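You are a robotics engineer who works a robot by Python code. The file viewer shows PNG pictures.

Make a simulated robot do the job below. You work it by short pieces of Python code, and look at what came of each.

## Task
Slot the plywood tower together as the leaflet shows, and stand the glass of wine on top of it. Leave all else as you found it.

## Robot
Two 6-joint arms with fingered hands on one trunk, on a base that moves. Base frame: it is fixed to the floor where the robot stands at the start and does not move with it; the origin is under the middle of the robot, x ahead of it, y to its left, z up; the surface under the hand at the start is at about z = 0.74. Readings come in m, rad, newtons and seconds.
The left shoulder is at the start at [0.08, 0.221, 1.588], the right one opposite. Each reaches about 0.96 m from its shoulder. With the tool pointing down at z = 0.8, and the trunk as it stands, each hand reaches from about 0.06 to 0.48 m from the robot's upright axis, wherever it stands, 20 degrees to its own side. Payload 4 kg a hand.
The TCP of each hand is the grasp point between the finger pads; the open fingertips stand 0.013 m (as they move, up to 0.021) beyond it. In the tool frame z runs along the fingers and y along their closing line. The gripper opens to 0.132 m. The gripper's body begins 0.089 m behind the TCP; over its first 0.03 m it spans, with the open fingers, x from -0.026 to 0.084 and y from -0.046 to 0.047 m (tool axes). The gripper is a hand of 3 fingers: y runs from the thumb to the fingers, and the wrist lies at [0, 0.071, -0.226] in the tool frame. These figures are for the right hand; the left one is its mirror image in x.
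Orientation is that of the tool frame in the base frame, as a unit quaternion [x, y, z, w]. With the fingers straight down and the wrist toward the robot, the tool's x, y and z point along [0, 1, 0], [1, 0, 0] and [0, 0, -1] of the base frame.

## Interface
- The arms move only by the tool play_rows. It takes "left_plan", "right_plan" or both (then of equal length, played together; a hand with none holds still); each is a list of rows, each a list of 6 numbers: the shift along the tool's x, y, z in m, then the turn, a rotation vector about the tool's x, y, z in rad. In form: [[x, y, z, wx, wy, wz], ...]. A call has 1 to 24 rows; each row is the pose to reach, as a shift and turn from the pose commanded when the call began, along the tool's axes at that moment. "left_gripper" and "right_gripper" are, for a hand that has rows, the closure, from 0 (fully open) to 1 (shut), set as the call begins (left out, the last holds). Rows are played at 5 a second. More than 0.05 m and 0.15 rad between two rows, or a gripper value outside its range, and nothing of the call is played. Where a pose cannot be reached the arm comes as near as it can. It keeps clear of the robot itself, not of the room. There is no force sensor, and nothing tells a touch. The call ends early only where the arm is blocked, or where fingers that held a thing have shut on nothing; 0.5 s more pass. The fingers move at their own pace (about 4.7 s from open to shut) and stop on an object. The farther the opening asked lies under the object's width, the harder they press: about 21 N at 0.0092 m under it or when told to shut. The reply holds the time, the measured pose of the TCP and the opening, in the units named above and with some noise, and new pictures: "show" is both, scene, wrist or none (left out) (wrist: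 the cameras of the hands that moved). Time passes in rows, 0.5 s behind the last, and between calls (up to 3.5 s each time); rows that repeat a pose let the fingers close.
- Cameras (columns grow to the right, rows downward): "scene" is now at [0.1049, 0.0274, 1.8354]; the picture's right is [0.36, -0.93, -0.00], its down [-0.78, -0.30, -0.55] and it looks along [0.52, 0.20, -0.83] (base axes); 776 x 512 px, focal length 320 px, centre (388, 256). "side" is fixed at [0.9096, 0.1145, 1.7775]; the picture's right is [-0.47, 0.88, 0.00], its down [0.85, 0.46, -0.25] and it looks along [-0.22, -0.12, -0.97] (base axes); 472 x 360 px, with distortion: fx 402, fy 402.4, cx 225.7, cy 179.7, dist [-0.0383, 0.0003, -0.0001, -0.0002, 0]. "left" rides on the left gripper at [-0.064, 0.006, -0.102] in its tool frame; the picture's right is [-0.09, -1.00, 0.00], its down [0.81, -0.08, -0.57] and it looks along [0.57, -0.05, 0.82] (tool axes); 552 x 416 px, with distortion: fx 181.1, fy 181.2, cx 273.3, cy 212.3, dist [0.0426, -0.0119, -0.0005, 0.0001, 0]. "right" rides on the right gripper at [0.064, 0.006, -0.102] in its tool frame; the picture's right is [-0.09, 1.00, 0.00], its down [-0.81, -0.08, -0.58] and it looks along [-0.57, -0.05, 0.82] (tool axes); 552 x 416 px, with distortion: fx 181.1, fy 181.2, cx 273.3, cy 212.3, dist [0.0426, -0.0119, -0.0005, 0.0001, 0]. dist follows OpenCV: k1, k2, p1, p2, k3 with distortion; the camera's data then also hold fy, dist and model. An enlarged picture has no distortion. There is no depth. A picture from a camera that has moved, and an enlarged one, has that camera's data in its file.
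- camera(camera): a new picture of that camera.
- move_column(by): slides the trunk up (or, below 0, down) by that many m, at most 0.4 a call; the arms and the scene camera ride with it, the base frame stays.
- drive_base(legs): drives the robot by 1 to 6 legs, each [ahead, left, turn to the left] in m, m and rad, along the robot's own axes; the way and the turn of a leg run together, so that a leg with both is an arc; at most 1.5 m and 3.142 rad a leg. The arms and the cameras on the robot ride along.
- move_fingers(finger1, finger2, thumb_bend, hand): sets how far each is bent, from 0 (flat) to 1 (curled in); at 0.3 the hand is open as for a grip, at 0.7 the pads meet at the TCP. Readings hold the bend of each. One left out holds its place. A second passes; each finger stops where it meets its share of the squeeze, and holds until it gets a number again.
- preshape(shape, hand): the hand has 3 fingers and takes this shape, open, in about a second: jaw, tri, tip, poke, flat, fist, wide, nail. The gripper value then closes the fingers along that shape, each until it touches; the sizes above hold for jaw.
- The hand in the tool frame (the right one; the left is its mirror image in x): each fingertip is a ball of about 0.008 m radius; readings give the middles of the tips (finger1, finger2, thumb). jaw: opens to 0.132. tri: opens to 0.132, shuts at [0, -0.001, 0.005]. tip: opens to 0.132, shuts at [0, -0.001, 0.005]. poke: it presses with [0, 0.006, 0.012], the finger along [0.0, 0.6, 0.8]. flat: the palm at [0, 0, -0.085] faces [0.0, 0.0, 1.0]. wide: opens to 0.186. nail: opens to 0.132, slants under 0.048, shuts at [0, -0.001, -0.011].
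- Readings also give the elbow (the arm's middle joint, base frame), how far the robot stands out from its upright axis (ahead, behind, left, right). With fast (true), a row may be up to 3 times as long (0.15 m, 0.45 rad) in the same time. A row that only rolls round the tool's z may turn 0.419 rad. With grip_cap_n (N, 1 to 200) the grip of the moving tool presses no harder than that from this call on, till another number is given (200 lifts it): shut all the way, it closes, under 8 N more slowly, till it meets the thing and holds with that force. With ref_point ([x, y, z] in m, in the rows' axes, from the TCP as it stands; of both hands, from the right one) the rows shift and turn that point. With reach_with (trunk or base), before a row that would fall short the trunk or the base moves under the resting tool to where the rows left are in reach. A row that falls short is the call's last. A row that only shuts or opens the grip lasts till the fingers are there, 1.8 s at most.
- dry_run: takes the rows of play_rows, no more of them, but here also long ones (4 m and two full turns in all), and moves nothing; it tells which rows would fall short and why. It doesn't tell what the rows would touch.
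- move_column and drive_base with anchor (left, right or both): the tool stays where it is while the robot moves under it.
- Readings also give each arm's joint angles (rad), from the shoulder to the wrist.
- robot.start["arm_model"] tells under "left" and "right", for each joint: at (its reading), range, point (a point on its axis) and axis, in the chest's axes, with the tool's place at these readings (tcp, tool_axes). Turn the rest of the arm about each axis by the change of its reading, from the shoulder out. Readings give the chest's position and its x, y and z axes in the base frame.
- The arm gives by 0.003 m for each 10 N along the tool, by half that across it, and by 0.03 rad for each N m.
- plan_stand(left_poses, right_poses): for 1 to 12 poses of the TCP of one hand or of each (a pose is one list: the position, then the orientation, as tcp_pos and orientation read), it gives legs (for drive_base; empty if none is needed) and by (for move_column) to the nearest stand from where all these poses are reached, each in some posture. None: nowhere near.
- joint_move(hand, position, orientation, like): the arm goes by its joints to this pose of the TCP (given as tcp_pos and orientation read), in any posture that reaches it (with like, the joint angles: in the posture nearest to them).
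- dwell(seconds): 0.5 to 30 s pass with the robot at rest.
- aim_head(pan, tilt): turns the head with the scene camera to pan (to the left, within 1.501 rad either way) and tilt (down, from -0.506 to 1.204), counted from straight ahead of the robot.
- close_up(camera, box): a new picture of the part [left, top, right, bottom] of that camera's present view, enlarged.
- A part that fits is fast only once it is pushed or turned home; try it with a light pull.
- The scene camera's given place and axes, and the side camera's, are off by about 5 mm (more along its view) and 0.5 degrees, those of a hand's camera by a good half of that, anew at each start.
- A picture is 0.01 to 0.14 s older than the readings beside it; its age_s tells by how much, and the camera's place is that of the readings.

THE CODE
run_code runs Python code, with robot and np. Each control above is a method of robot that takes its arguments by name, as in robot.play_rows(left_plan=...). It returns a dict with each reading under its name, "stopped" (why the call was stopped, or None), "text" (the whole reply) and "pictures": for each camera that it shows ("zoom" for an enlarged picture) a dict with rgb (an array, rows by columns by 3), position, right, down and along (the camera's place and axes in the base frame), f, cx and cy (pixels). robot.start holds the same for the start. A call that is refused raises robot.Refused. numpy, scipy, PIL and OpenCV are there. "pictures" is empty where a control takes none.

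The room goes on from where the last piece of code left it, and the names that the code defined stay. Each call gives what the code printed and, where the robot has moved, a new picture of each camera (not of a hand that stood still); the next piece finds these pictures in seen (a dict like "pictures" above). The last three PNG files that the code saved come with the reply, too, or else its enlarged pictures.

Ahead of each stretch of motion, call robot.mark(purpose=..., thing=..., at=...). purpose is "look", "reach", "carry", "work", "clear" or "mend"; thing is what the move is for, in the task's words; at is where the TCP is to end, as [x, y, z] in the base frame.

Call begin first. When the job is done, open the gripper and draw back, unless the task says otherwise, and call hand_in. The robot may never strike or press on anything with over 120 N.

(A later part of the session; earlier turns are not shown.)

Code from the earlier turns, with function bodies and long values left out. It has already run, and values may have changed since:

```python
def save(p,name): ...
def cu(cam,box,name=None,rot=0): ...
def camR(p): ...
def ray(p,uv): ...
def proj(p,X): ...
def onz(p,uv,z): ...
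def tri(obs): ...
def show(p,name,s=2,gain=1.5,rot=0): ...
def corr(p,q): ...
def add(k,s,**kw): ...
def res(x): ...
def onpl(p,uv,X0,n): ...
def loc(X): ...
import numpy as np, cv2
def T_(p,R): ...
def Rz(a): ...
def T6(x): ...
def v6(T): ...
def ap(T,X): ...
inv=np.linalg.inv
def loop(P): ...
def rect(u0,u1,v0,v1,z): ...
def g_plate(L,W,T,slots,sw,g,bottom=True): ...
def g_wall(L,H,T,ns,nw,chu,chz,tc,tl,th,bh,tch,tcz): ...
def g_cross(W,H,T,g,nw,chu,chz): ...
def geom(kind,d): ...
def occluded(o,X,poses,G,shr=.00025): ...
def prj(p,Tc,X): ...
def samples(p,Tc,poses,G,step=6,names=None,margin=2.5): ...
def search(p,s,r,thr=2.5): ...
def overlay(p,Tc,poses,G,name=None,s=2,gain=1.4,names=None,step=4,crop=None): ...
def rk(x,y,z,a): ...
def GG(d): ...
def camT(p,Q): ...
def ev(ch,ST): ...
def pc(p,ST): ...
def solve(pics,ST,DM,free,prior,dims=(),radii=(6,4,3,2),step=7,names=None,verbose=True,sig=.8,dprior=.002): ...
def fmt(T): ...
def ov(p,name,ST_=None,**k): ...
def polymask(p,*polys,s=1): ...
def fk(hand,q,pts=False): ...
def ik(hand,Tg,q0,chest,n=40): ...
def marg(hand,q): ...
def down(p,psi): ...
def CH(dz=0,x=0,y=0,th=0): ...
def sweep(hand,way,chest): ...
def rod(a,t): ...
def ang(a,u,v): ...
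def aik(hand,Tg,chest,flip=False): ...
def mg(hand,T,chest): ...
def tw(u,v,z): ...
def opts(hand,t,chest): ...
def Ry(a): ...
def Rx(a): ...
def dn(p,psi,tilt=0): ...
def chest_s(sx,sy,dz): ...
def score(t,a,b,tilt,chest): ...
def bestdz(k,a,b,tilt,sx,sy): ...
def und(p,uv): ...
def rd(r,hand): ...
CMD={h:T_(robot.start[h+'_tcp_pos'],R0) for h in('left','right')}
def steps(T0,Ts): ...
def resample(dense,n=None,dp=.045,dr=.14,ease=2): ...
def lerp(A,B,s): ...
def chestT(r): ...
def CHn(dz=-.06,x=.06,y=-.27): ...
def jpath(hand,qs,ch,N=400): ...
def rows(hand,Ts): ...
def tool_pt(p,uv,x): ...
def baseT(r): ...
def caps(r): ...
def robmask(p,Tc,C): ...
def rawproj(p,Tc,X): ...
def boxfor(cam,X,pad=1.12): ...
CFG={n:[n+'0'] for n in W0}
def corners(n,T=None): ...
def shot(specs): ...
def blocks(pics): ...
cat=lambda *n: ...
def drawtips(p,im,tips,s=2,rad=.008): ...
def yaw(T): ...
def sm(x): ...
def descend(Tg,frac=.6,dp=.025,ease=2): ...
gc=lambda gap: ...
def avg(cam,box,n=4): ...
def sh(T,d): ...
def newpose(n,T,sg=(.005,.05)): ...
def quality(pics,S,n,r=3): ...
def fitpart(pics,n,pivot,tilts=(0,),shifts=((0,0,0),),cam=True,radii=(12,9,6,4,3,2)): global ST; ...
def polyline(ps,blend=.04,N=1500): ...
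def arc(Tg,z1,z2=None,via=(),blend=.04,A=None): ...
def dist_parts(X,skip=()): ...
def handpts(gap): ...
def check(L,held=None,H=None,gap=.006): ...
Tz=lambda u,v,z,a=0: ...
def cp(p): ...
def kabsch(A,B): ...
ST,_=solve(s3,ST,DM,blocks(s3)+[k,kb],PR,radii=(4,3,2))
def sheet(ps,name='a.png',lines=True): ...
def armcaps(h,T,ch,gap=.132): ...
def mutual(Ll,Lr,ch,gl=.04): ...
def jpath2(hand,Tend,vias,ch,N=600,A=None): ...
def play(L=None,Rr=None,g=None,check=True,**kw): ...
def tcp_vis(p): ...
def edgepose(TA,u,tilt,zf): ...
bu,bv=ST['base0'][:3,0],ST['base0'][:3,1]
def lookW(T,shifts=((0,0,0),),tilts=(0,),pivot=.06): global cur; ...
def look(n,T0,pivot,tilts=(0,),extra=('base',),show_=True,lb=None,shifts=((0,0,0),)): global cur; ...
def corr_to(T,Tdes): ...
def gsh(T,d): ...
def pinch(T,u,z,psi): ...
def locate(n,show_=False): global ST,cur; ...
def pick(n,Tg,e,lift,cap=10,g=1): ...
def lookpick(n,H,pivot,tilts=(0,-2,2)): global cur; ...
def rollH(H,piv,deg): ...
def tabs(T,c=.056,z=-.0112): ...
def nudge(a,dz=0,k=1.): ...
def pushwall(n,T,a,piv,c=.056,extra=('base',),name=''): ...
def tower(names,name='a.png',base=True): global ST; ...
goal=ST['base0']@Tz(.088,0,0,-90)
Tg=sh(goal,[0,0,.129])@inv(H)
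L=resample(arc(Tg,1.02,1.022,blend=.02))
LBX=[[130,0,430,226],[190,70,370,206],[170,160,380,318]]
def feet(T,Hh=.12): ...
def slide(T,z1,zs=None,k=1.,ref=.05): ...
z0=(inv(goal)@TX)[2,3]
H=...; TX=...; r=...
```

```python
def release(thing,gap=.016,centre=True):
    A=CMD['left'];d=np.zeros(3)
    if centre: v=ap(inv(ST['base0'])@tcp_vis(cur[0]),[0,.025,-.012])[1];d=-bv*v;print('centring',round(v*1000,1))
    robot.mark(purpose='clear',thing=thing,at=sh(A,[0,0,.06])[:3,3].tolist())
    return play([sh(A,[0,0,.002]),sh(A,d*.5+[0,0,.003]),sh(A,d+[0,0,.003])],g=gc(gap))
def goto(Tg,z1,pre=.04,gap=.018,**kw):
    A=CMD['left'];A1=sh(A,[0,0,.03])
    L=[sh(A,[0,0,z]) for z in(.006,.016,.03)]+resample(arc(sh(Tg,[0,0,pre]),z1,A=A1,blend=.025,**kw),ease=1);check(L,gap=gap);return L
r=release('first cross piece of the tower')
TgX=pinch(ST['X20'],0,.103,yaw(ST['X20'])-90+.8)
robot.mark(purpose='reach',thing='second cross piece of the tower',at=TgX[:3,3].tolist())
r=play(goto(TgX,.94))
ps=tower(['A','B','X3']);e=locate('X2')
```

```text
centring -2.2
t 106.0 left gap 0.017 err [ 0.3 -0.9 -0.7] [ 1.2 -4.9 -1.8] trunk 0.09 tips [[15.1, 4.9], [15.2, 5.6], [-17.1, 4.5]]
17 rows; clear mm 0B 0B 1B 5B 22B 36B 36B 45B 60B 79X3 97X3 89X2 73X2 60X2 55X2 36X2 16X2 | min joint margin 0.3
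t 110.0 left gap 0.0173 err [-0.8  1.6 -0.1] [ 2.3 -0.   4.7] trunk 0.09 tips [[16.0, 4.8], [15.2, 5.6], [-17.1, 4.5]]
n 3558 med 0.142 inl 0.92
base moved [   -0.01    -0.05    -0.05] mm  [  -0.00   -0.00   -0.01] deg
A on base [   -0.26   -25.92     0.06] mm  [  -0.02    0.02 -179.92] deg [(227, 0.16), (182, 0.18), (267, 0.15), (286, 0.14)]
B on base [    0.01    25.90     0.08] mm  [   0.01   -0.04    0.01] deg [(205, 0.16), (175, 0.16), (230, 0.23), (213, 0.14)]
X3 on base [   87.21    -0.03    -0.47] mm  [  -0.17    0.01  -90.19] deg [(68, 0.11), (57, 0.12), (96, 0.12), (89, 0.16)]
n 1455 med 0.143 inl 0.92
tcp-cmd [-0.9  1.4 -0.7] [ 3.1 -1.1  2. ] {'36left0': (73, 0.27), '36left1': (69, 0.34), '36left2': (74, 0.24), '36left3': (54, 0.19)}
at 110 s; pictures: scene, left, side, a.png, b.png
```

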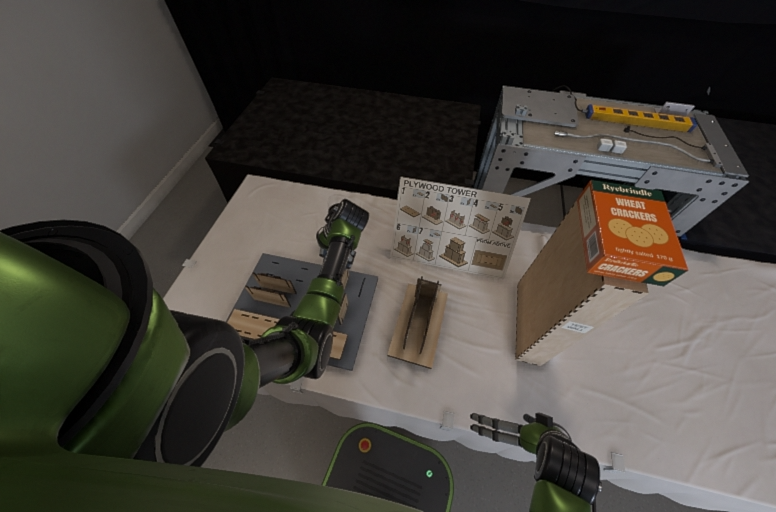

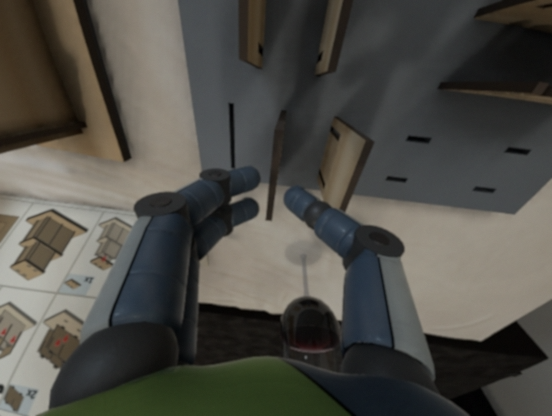

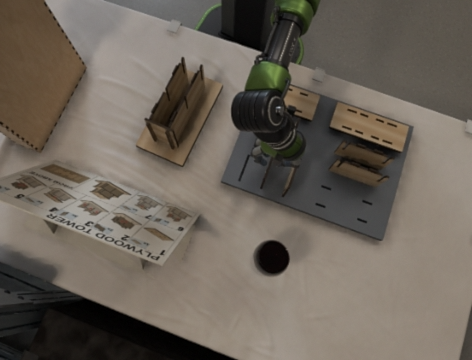

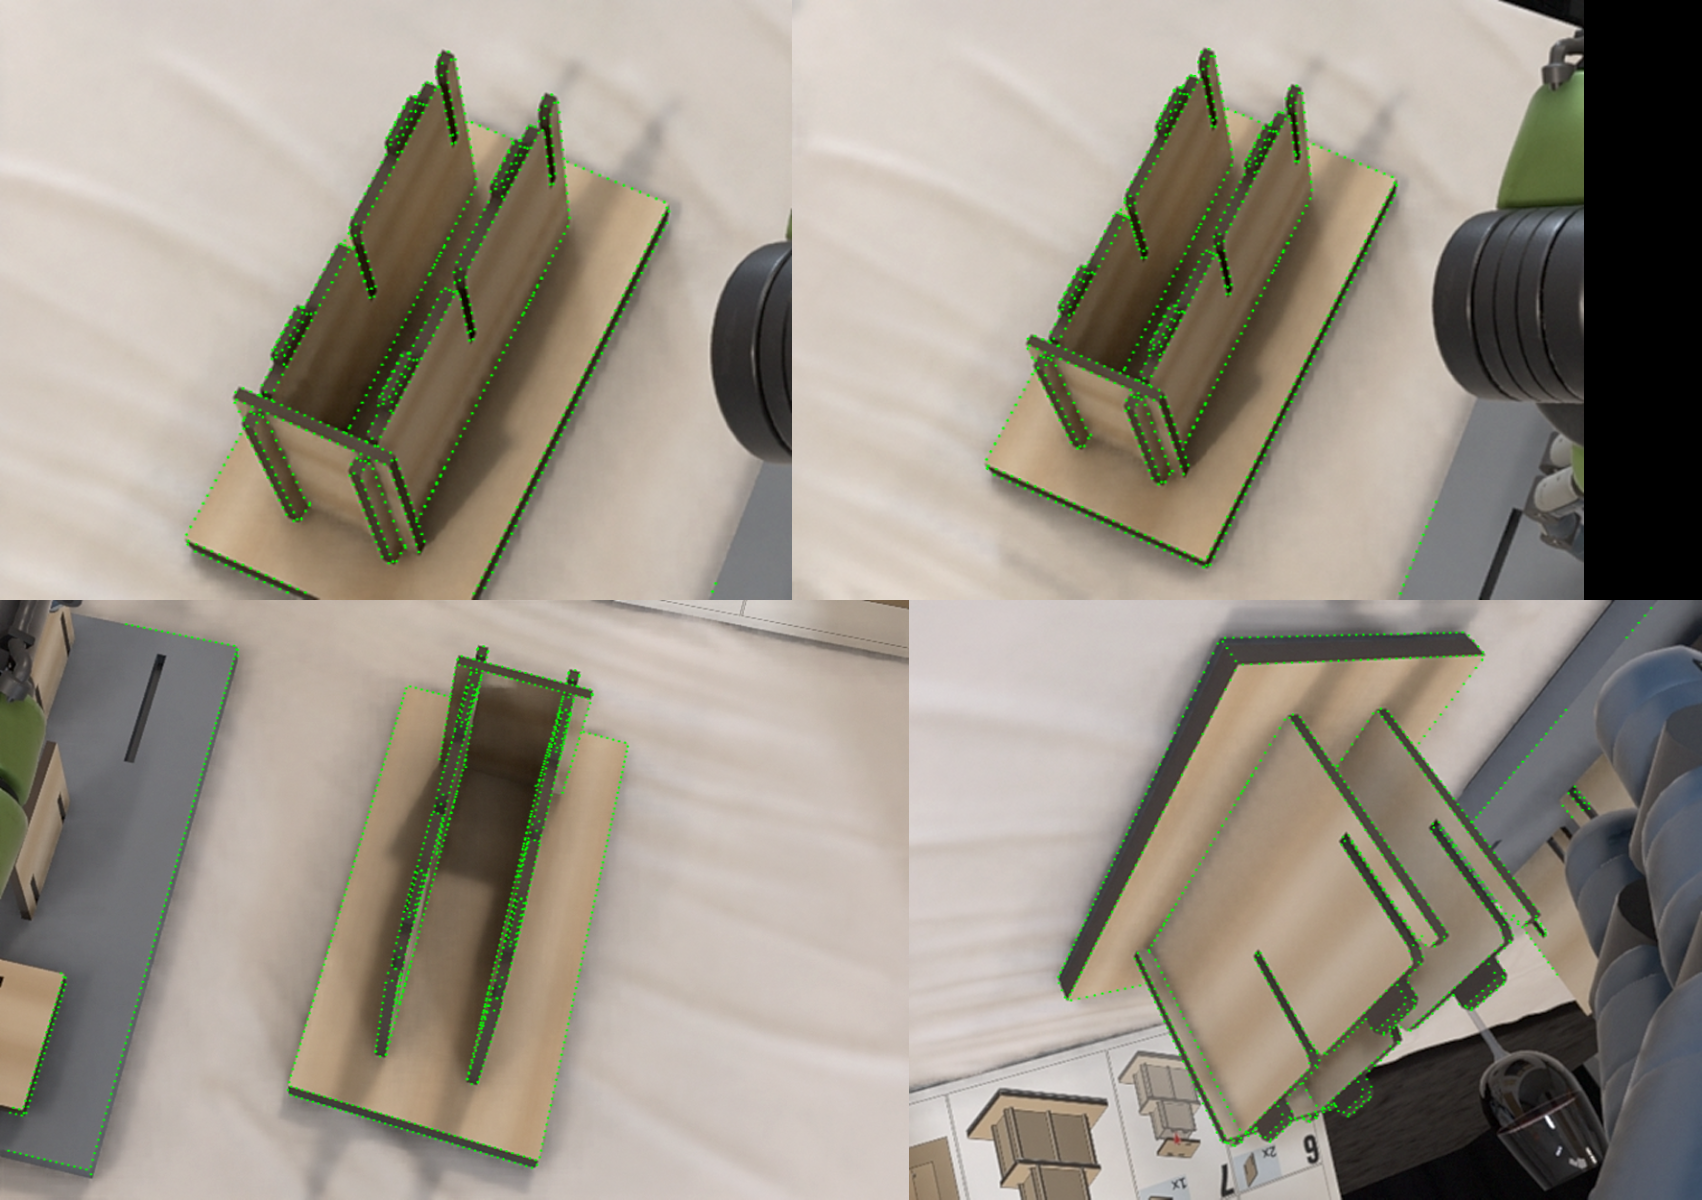

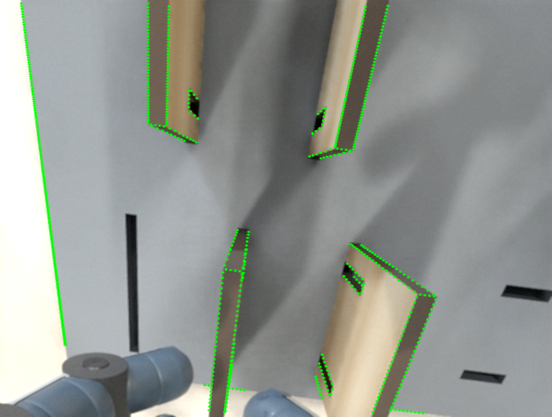

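```python
def crosscarry(n,Tg0,e,piv,Hh,thing,extra,zs=(.004,.011,.022,.045,.075,.10,.115)):
    global H,TX,r
    CFG['base']=['base0']
    Tg=pick(n,Tg0,e,0);H=inv(Tg0)@ST[n+'0']
    robot.mark(purpose='carry',thing=thing,at=(goal@inv(H))[:3,3].tolist())
    r=play([sh(Tg,[0,0,z]) for z in zs])
    TX,H2=lookpick(n,H,piv)
    assert abs(H2[2,3]-H[2,3])<.004
    H=rollH(H2,piv,.4);Tg=sh(goal,[0,0,Hh+.009])@inv(H)
    L=resample(arc(Tg,Tg[2,3]+.022,Tg[2,3]+.025,blend=.02));check(L,n,H);r=play(L)
    TX,H=look(n,rd(r,'left')@H,piv,(0,-1.5,1.5),extra=extra,lb=LBX);return feet(TX,Hh)
goal=ST['base0']@Tz(0,0,0,-90)
TgX=pinch(ST['X20'],-.0007,.103,yaw(ST['X20'])-90)
a=crosscarry('X2',TgX,e,.103,.12,'second cross piece of the tower',('A','B'))
```

```text
t 111.1 left gap 0.0173 err [ 1.4 -0.1  0.7] [2.3 1.3 0.7] trunk 0.09 tips [[16.0, 4.8], [15.2, 5.6], [-17.1, 4.5]]
t 112.7 left gap 0.003 err [0.9 0.1 0.3] [2.3 1.3 2.7] trunk 0.09 tips [[7.6, 5.0], [7.8, 5.5], [-10.3, 3.0]]
t 114.7 left gap 0.0033 err [2.1 0.7 0.2] [ 2.4 -0.7  2.8] trunk 0.09 tips [[7.6, 5.0], [7.8, 5.5], [-10.3, 3.0]]
q [164, 144, 127] of 223
n 1930 med 0.166 inl 0.94
X2 [  621.44    82.59   864.54] mm  [   1.12   -0.33    6.64] deg [0.27 0.05 0.22 0.57 2.39 0.73]
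{'37left0': (71, 0.11), '37left1': (86, 0.19), '37left2': (72, 0.12), '37side3': (85, 0.25)}
tcp-cmd [ 1.5  1.  -0. ] [ 2.8  0.7 -0.1]
in hand [    0.18   -10.54   106.85] mm  [-174.55    0.29    0.80] deg 
planned [    0.70    -8.94   106.88] mm  [-175.47   -0.00   -0.00] deg
15 rows; clear mm 103X1/51Y1 121X1/57X1 144X1/73X1 158X1/76Y2 171X1/76Y2 175B/80Y2 158B/88Y2 144B/80B 133B/55B 126B/34B 122B/25B 117B/27B 117B/33B 111B/23A 98A/9B | min joint margin 0.16
t 118.1 left gap 0.0033 err [0.5 0.4 0.3] [ 3.3 -0.3 -1.1] trunk 0.09 tips [[7.6, 5.0], [8.3, 4.7], [-10.3, 3.0]]
q [311, 311, 311] of 380
n 3650 med 0.158 inl 0.9
X2 [  572.94  -201.15   890.12] mm  [  -0.73    0.94  -87.33] deg [0.08 0.05 0.16 0.62 0.9  0.64]
{'38left0': (70, 0.19), '38left1': (108, 0.14), '38left2': (77, 0.14), '38side3': (73, 0.12), '38scene4': (23, 0.2), '38right5': (169, 0.16)}
tcp-cmd [-0.   0.3  0.4] [ 3.   0.8 -2.1]
in hand [   -1.26   -10.04   106.73] mm  [-174.83   -0.57    1.65] deg
to goal [   -2.06    -1.29   129.61] mm  [  -0.73    0.94   -1.06] deg
slot mouths [[-2.06, -0.81, 10.04], [-2.07, -1.77, 9.18]] top [-0.06  0.2 ]
at 118 s; pictures: scene, left, side, a.png
```

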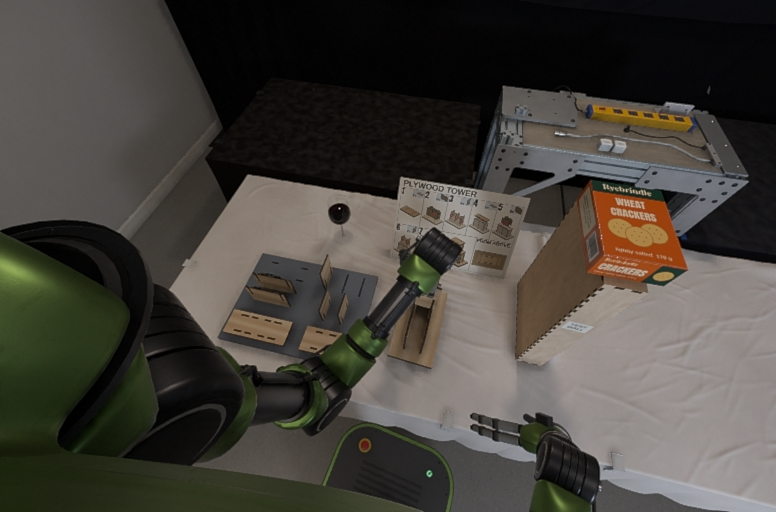

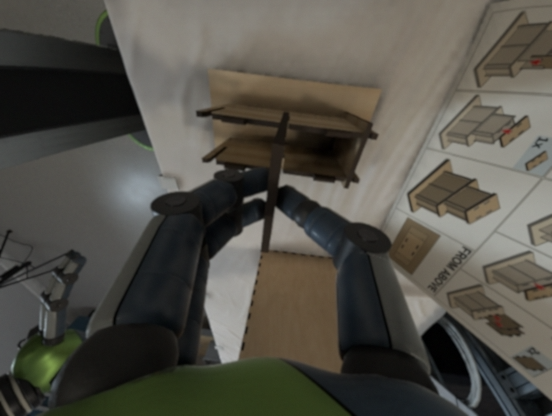

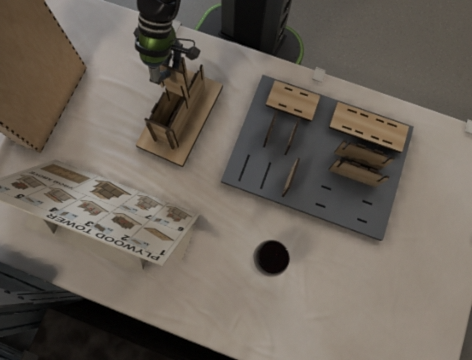

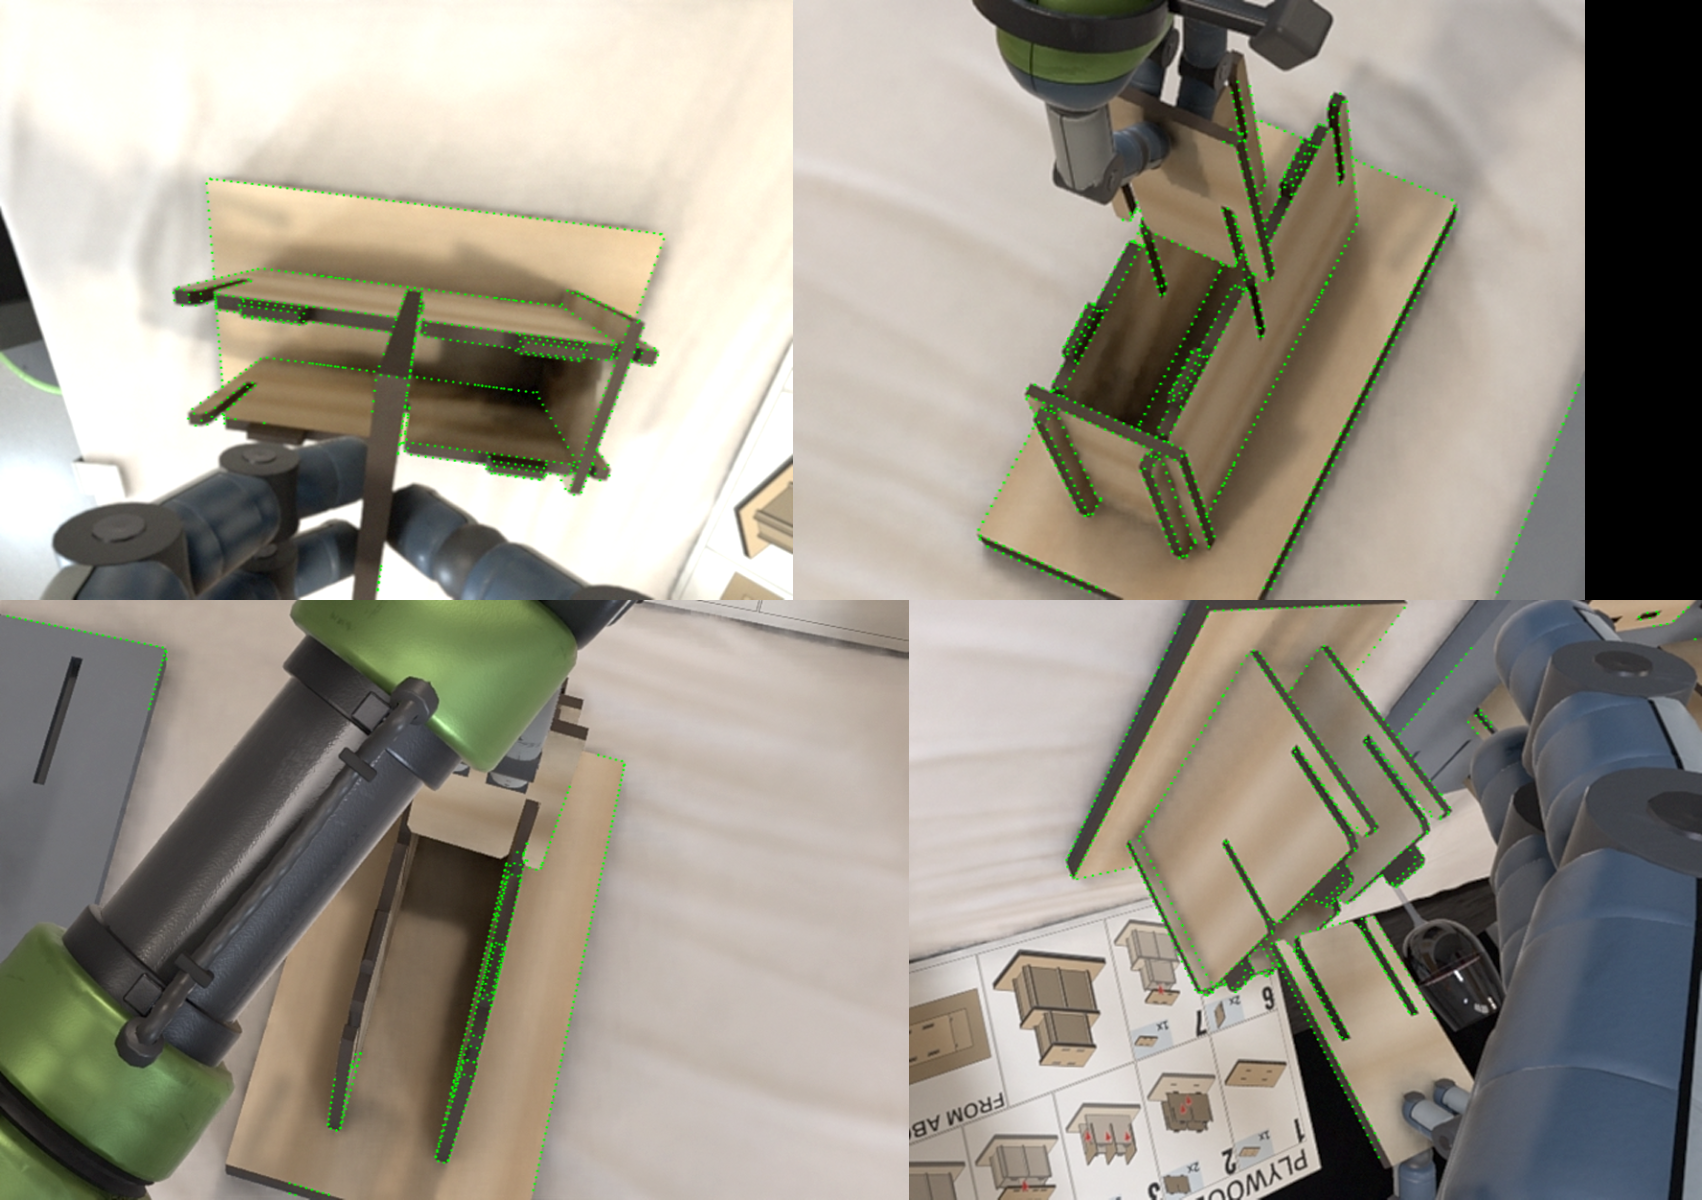

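```python
def crossinsert(n,piv,Hh,thing,extra):
    global TX,H,r
    M=inv(goal)@TX;a=feet(TX,Hh)
    if np.abs(a[:,:2]).max()>1.3 or np.abs(np.degrees(v6(M)[3:])).max()>.5:
        Tg=corr_to(TX,goal@Tz(0,0,Hh+.0025));r=play([lerp(CMD['left'],Tg,.6),Tg])
        TX,H=look(n,goal@Tz(0,0,Hh+.0025),piv,(0,-1,1),extra=extra,lb=LBX,show_=False);a=feet(TX,Hh)
    if np.abs(a[:,:2]).max()>2.2: print('off');return
    robot.mark(purpose='work',thing=thing,at=(goal@inv(H))[:3,3].tolist())
    g0=(inv(goal)@TX)[2,3]-Hh
    r=slide(TX,0,zs=[g0*.35,g0+.001,g0+.006,g0+.014,g0+.025],ref=0,k=.9)
    TX,H=look(n,goal@Tz(0,0,Hh-.025),piv,(0,),extra=extra,lb=LBX,shifts=[(0,0,0),(0,0,.01),(0,0,.022)],show_=False);a=feet(TX,Hh)
    if abs((inv(goal)@TX)[2,3]-Hh+.025)>.003 or np.abs(a[:,:2]).max()>2.2: print('stuck 1');return
    r=slide(TX,.026,ref=.06)
    TX,H=look(n,goal@Tz(0,0,.026),piv,(0,),extra=extra,lb=LBX,shifts=[(0,0,0),(0,0,.01),(0,0,.025)],show_=False);a=feet(TX,Hh)
    z0=(inv(goal)@TX)[2,3]
    if abs(z0-.026)>.003: print('stuck 2');return
    r=slide(TX,0,zs=[.005,.012,.018,z0-.003,z0+.001,z0+.004],ref=piv)
    TX,H=look(n,goal@Tz(0,0,0),piv,(0,),extra=extra,lb=LBX,shifts=[(0,0,0),(0,0,.004),(0,0,.01)],show_=False);a=feet(TX,Hh)
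crossinsert('X2',.103,.12,'second cross piece, into the notches',('A','B'));sheet(cur)
```

```text
slot mouths [[-2.06, -0.81, 10.04], [-2.07, -1.77, 9.18]] top [-0.06  0.2 ]
t 118.9 left gap 0.0033 err [ 0.4 -0.8  0.7] [ 2.1 -0.2 -1.6] trunk 0.09 tips [[7.6, 5.0], [8.3, 4.7], [-10.3, 3.0]]
q [302, 302, 302] of 392
n 3734 med 0.163 inl 0.9
X2 [  574.20  -203.17   882.70] mm  [   0.11   -0.03  -86.23] deg [0.09 0.06 0.15 0.65 0.96 0.66]
{'39left0': (65, 0.22), '39left1': (109, 0.24), '39left2': (70, 0.11), '39side3': (74, 0.16), '39scene4': (37, 0.19), '39right5': (174, 0.21)}
tcp-cmd [-0.4  0.3  0. ] [ 1.  -1.2 -1.5]
in hand [   -1.50   -10.06   106.63] mm  [-174.82   -0.68    1.65] deg
to goal [    0.04    -0.16   122.19] mm  [   0.12   -0.02    0.03] deg
slot mouths [[0.04, -0.18, 2.18], [0.04, -0.14, 2.2]] top [-0.01 -0.41]
t 120.4 left gap 0.0033 err [-0.1  0.4 -1. ] [ 2.1 -0.2 -1.6] trunk 0.09 tips [[7.6, 5.0], [8.3, 4.7], [-10.3, 3.0]]
q [274, 274, 232] of 385
n 3625 med 0.164 inl 0.89
X2 [  575.17  -202.94   855.47] mm  [   0.11   -0.16  -86.24] deg [0.1  0.06 0.17 0.68 1.03 0.69]
{'40left0': (78, 0.3), '40left1': (108, 0.36), '40left2': (86, 0.15), '40side3': (58, 0.12), '40scene4': (33, 0.22), '40right5': (161, 0.19)}
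tcp-cmd [ 0.5  0.8 -0. ] [ 0.4 -1.2 -0.6]
in hand [   -1.33   -10.06   106.64] mm  [-174.83   -0.58    1.71] deg
to goal [   -0.14     0.83    94.97] mm  [   0.11   -0.16    0.03] deg
slot mouths [[-0.14, 0.82, -25.11], [-0.14, 0.84, -24.96]] top [-0.46  0.6 ]
t 122.2 left gap 0.0037 err [0.5 0.1 0.5] [ 2.1 -0.2 -1.6] trunk 0.09 tips [[7.6, 5.0], [8.3, 4.7], [-10.3, 3.0]]
q [185, 185, 163] of 234
n 3174 med 0.225 inl 0.84
X2 [  573.75  -203.56   786.47] mm  [  -0.32    0.41  -86.70] deg [0.11 0.08 0.17 0.84 1.04 0.81]
{'41left0': (47, 0.25), '41left1': (73, 0.36), '41left2': (61, 0.16), '41side3': (36, 0.27), '41scene4': (13, 0.34), '41right5': (95, 0.14)}
tcp-cmd [ 0.7 -0.3  0.1] [-2.4 -0.8 -0.9]
in hand [   -2.56    -9.41   106.83] mm  [-175.22   -1.34    2.09] deg
to goal [    0.39    -0.63    25.96] mm  [  -0.31    0.41   -0.43] deg
slot mouths [[0.39, -0.43, -93.85], [0.39, -0.83, -94.22]] top [1.25 0.02]
t 123.8 left gap 0.0038 err [ 2.1 -0.6  2.9] [-0.4 -6.   1.4] trunk 0.09 tips [[8.2, 4.9], [8.3, 4.7], [-10.3, 3.0]]
q [154, 154, 154] of 226
n 3014 med 0.2 inl 0.84
X2 [  574.10  -203.00   760.80] mm  [  -0.17   -0.06  -86.40] deg [0.11 0.1  0.3  0.91 1.09 0.83]
{'42left0': (44, 0.36), '42left1': (71, 0.33), '42left2': (60, 0.4), '42side3': (29, 0.42), '42scene4': (13, 0.41), '42right5': (80, 0.17)}
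tcp-cmd [ 0.9 -0.3  2.5] [ 0.9 -5.9 -0.1]
in hand [   -1.77    -8.90   105.03] mm  [-175.37   -0.68    1.89] deg
to goal [   -0.15    -0.24     0.30] mm  [  -0.17   -0.05   -0.13] deg
slot mouths [[-0.15, -0.18, -119.73], [-0.15, -0.3, -119.68]] top [-0.26  0.11]
at 124 s; pictures: scene, left, side, a.png
```

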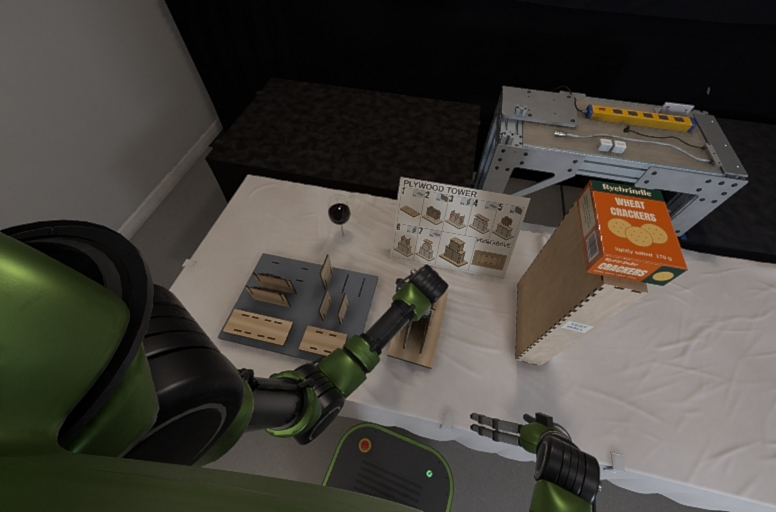

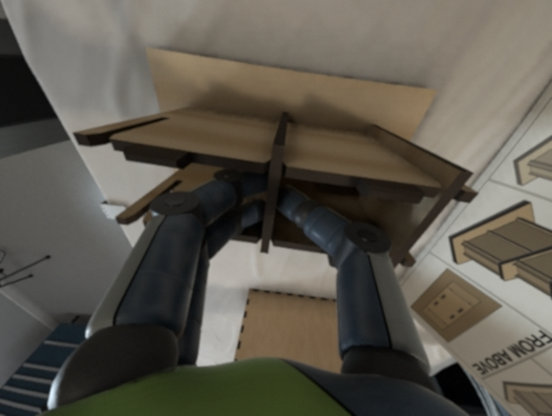

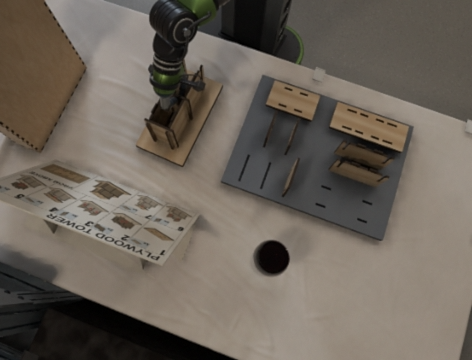

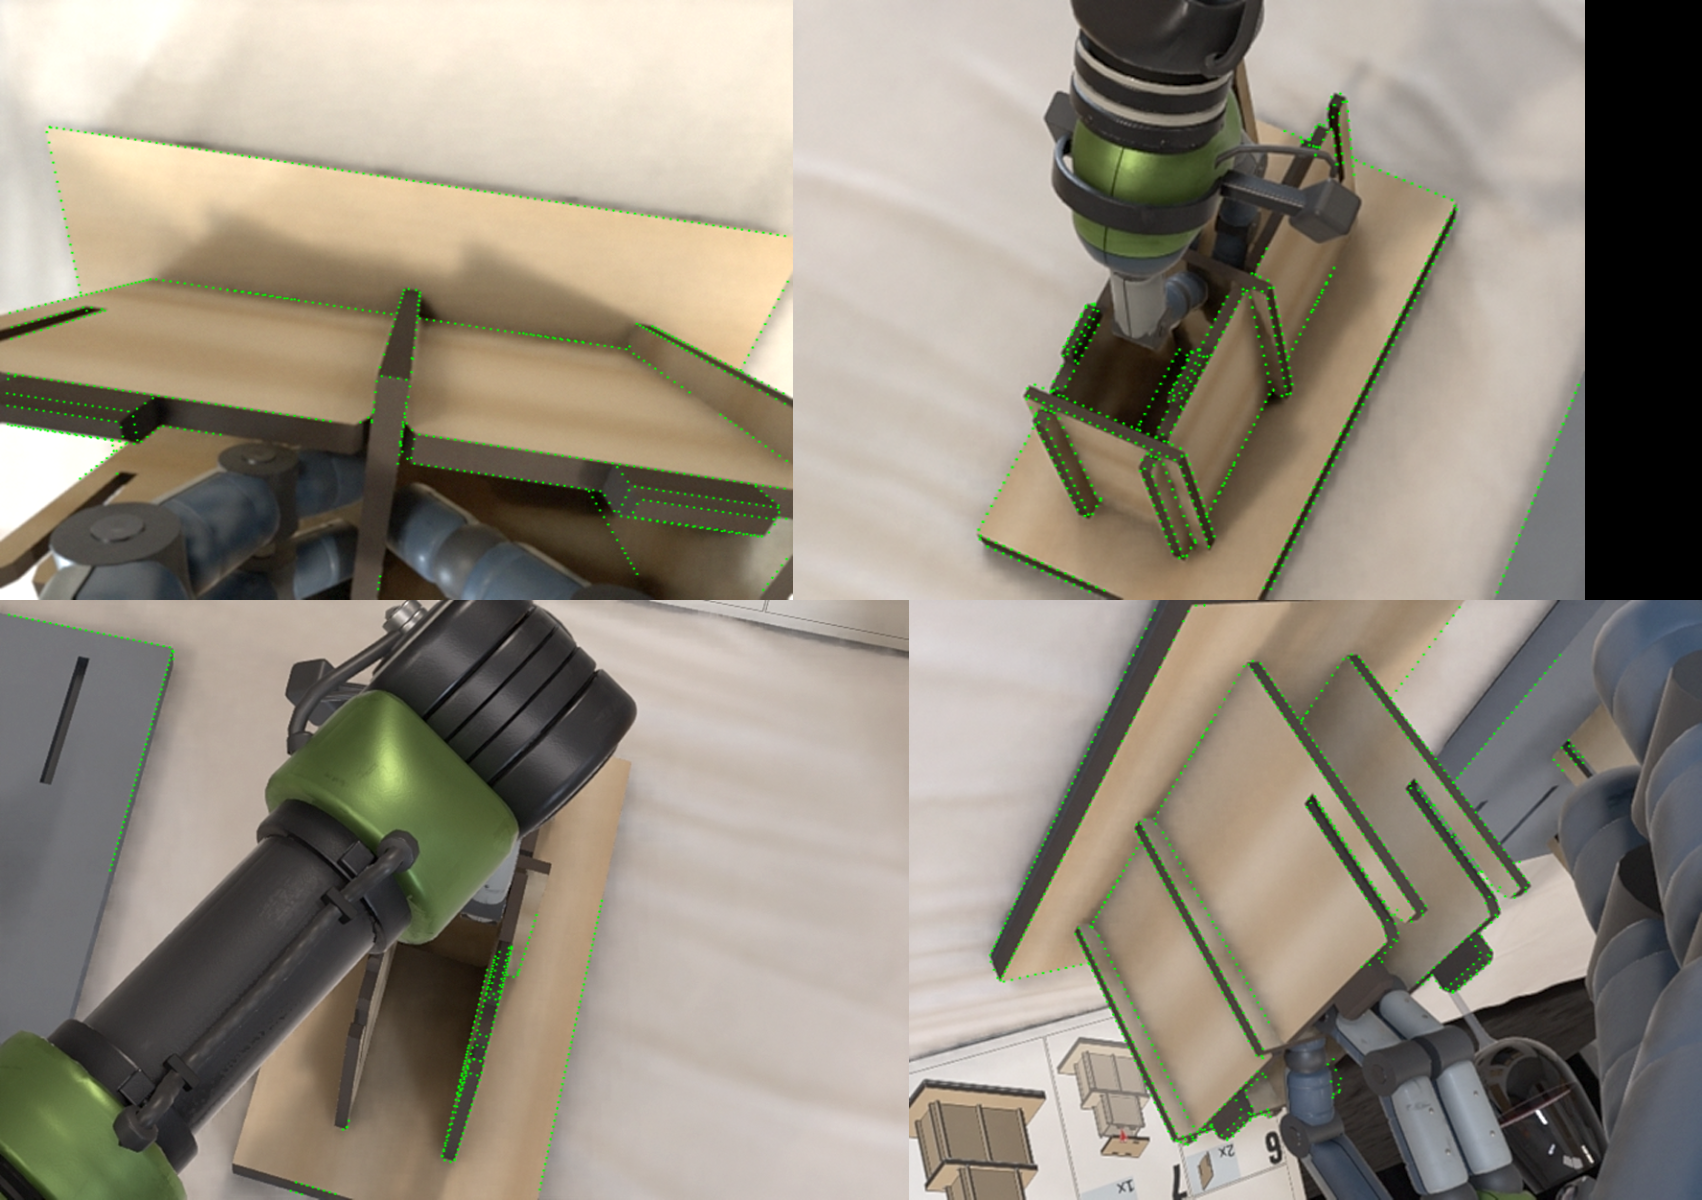

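```python
r=release('second cross piece of the tower')
TgX=pinch(ST['X10'],-.0007,.103,yaw(ST['X10'])-90)
robot.mark(purpose='reach',thing='third cross piece of the tower',at=TgX[:3,3].tolist())
r=play(goto(TgX,.94))
ps=tower(['A','B','X3','X2']);e=locate('X1')
```

```text
centring -1.2
t 124.9 left gap 0.017 err [0.4 0.6 0.3] [-0.6 -0.3  1.3] trunk 0.09 tips [[15.0, 5.3], [15.9, 4.9], [-16.9, 3.6]]
17 rows; clear mm 0B 1B 2B 12X2 31B 39B 47X2 57X2 76X2 100X2 101Y2 95Y2 81X1 63X1 56X1 36X1 16X1 | min joint margin 0.38
t 129.0 left gap 0.0175 err [ 1.5  1.2 -0.5] [-5.6 -1.4 -3.2] trunk 0.09 tips [[15.5, 5.3], [15.9, 4.9], [-16.9, 3.6]]
n 3876 med 0.13 inl 0.94
base moved [   -0.01    -0.03    -0.04] mm  [   0.00   -0.00   -0.01] deg
A on base [    0.45   -25.85     0.01] mm  [  -0.05    0.05 -179.97] deg [(189, 0.18), (153, 0.16), (241, 0.18), (260, 0.13)]
B on base [    0.48    25.96     0.01] mm  [  -0.00   -0.04   -0.05] deg [(195, 0.15), (166, 0.16), (213, 0.22), (213, 0.15)]
X3 on base [   87.32    -0.12    -0.51] mm  [  -0.60   -0.02  -90.00] deg [(67, 0.1), (58, 0.14), (97, 0.11), (89, 0.17)]
X2 on base [    0.08     0.17    -0.57] mm  [  -0.10   -0.07  -89.99] deg [(64, 0.13), (52, 0.12), (86, 0.14), (96, 0.13)]
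n 1253 med 0.175 inl 0.91
tcp-cmd [ 0.9  1.  -1. ] [-4.3 -0.1 -4. ] {'44left0': (74, 0.37), '44left1': (69, 0.17), '44left2': (73, 0.3), '44left3': (51, 0.3)}
at 129 s; pictures: scene, left, side, a.png, b.png
```

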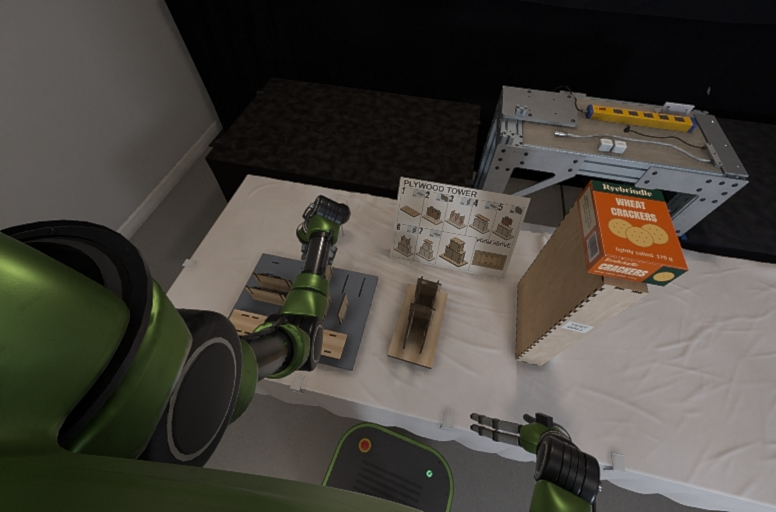

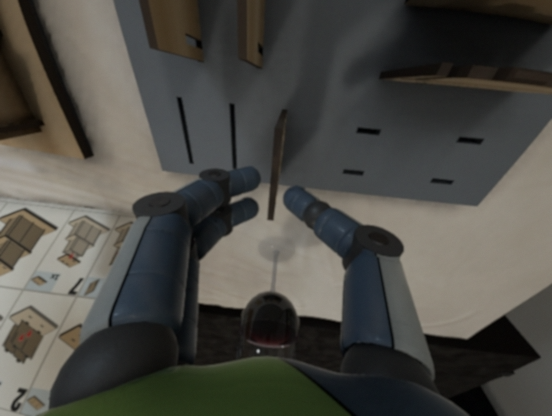

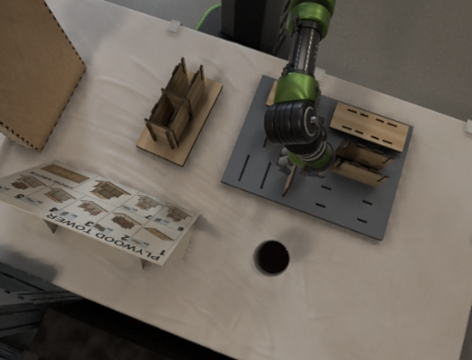

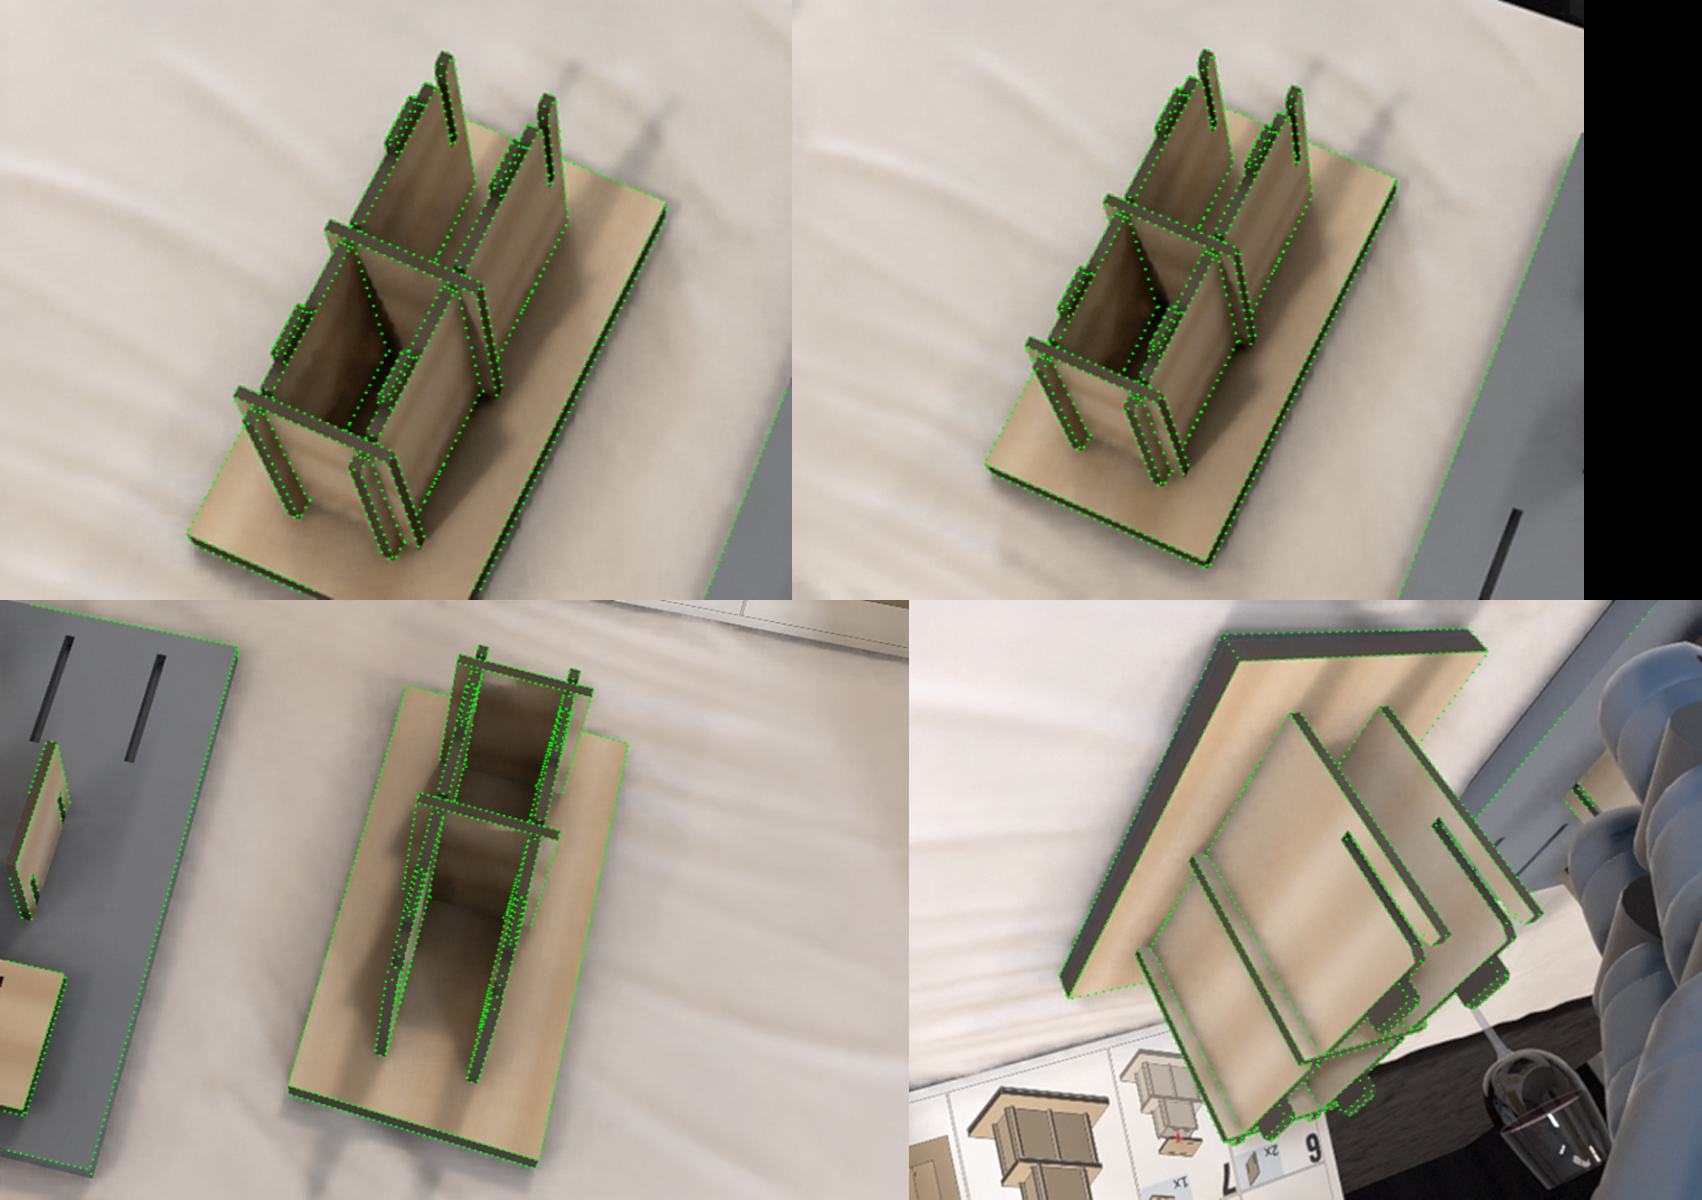

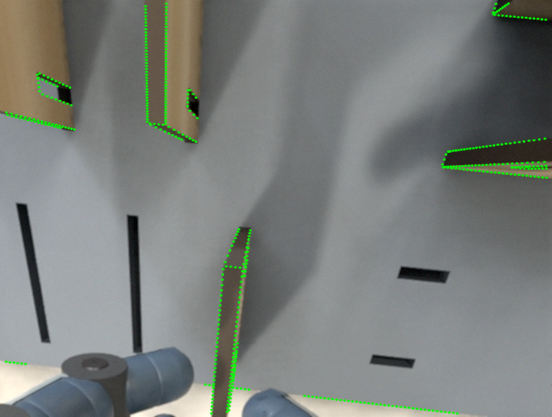

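```python
goal=ST['base0']@Tz(-.0877,0,0,-90)
a=crosscarry('X1',TgX,e,.103,.12,'third cross piece of the tower',('A','B'))
```

```text
t 130.2 left gap 0.0175 err [ 1.3 -0.8  1.9] [-3.7  0.6 -5.3] trunk 0.09 tips [[15.5, 5.3], [15.9, 4.9], [-16.9, 3.6]]
t 131.8 left gap 0.0018 err [ 1.2 -0.9  1.8] [-5.6 -1.5 -5.2] trunk 0.09 tips [[8.7, 5.4], [8.8, 5.9], [-8.9, 3.3]]
t 133.7 left gap 0.0022 err [ 1.7  1.  -1.1] [-3.6 -1.4 -5.2] trunk 0.09 tips [[8.7, 5.4], [8.8, 5.9], [-8.9, 3.3]]
q [155, 105, 52] of 230
n 1744 med 0.137 inl 0.92
X1 [  611.59   140.78   862.93] mm  [   1.29    0.06    8.01] deg [0.2  0.06 0.25 0.6  2.2  0.71]
{'45left0': (74, 0.15), '45left1': (79, 0.12), '45left2': (78, 0.15), '45side3': (87, 0.27)}
tcp-cmd [ 0.9 -0.2 -1.6] [-3.9 -1.5 -4.7]
in hand [    0.29   -10.91   107.19] mm  [-173.98   -0.04   -0.86] deg 
planned [    0.72    -9.01   106.87] mm  [-175.43    0.01    0.00] deg
15 rows; clear mm 138Y1/51Y1 155Y1/63Y1 172Y1/74Y1 170Y2/74Y1 168Y2/73Y2 167Y2/73Y2 168Y2/74Y2 165B/80Y2 145B/72X2 131B/51B 121B/25B 117B/22B 115B/22B 107B/20A 93B/9B | min joint margin 0.23
t 137.3 left gap 0.0016 err [-0.5 -0.4  1.3] [-0.2 -1.6  2.3] trunk 0.09 tips [[8.7, 5.4], [8.8, 5.9], [-9.7, 4.1]]
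q [279, 279, 279] of 352
n 3166 med 0.156 inl 0.91
X1 [  484.93  -207.70   890.89] mm  [  -1.04    0.43  -86.45] deg [0.09 0.06 0.17 0.69 1.04 0.67]
{'46left0': (79, 0.2), '46left1': (116, 0.2), '46left2': (88, 0.15), '46side3': (62, 0.15), '46scene4': (17, 0.16), '46right5': (115, 0.22)}
tcp-cmd [-0.3  0.2  0.9] [ 1.6 -3.1  2.6]
in hand [   -0.58    -9.66   106.84] mm  [-174.80   -0.43   -0.57] deg
to goal [   -1.26    -1.83   130.37] mm  [  -1.04    0.44   -0.18] deg
slot mouths [[-1.26, -1.75, 10.57], [-1.26, -1.92, 10.18]] top [-0.34  0.34]
at 137 s; pictures: scene, left, side, a.png
```

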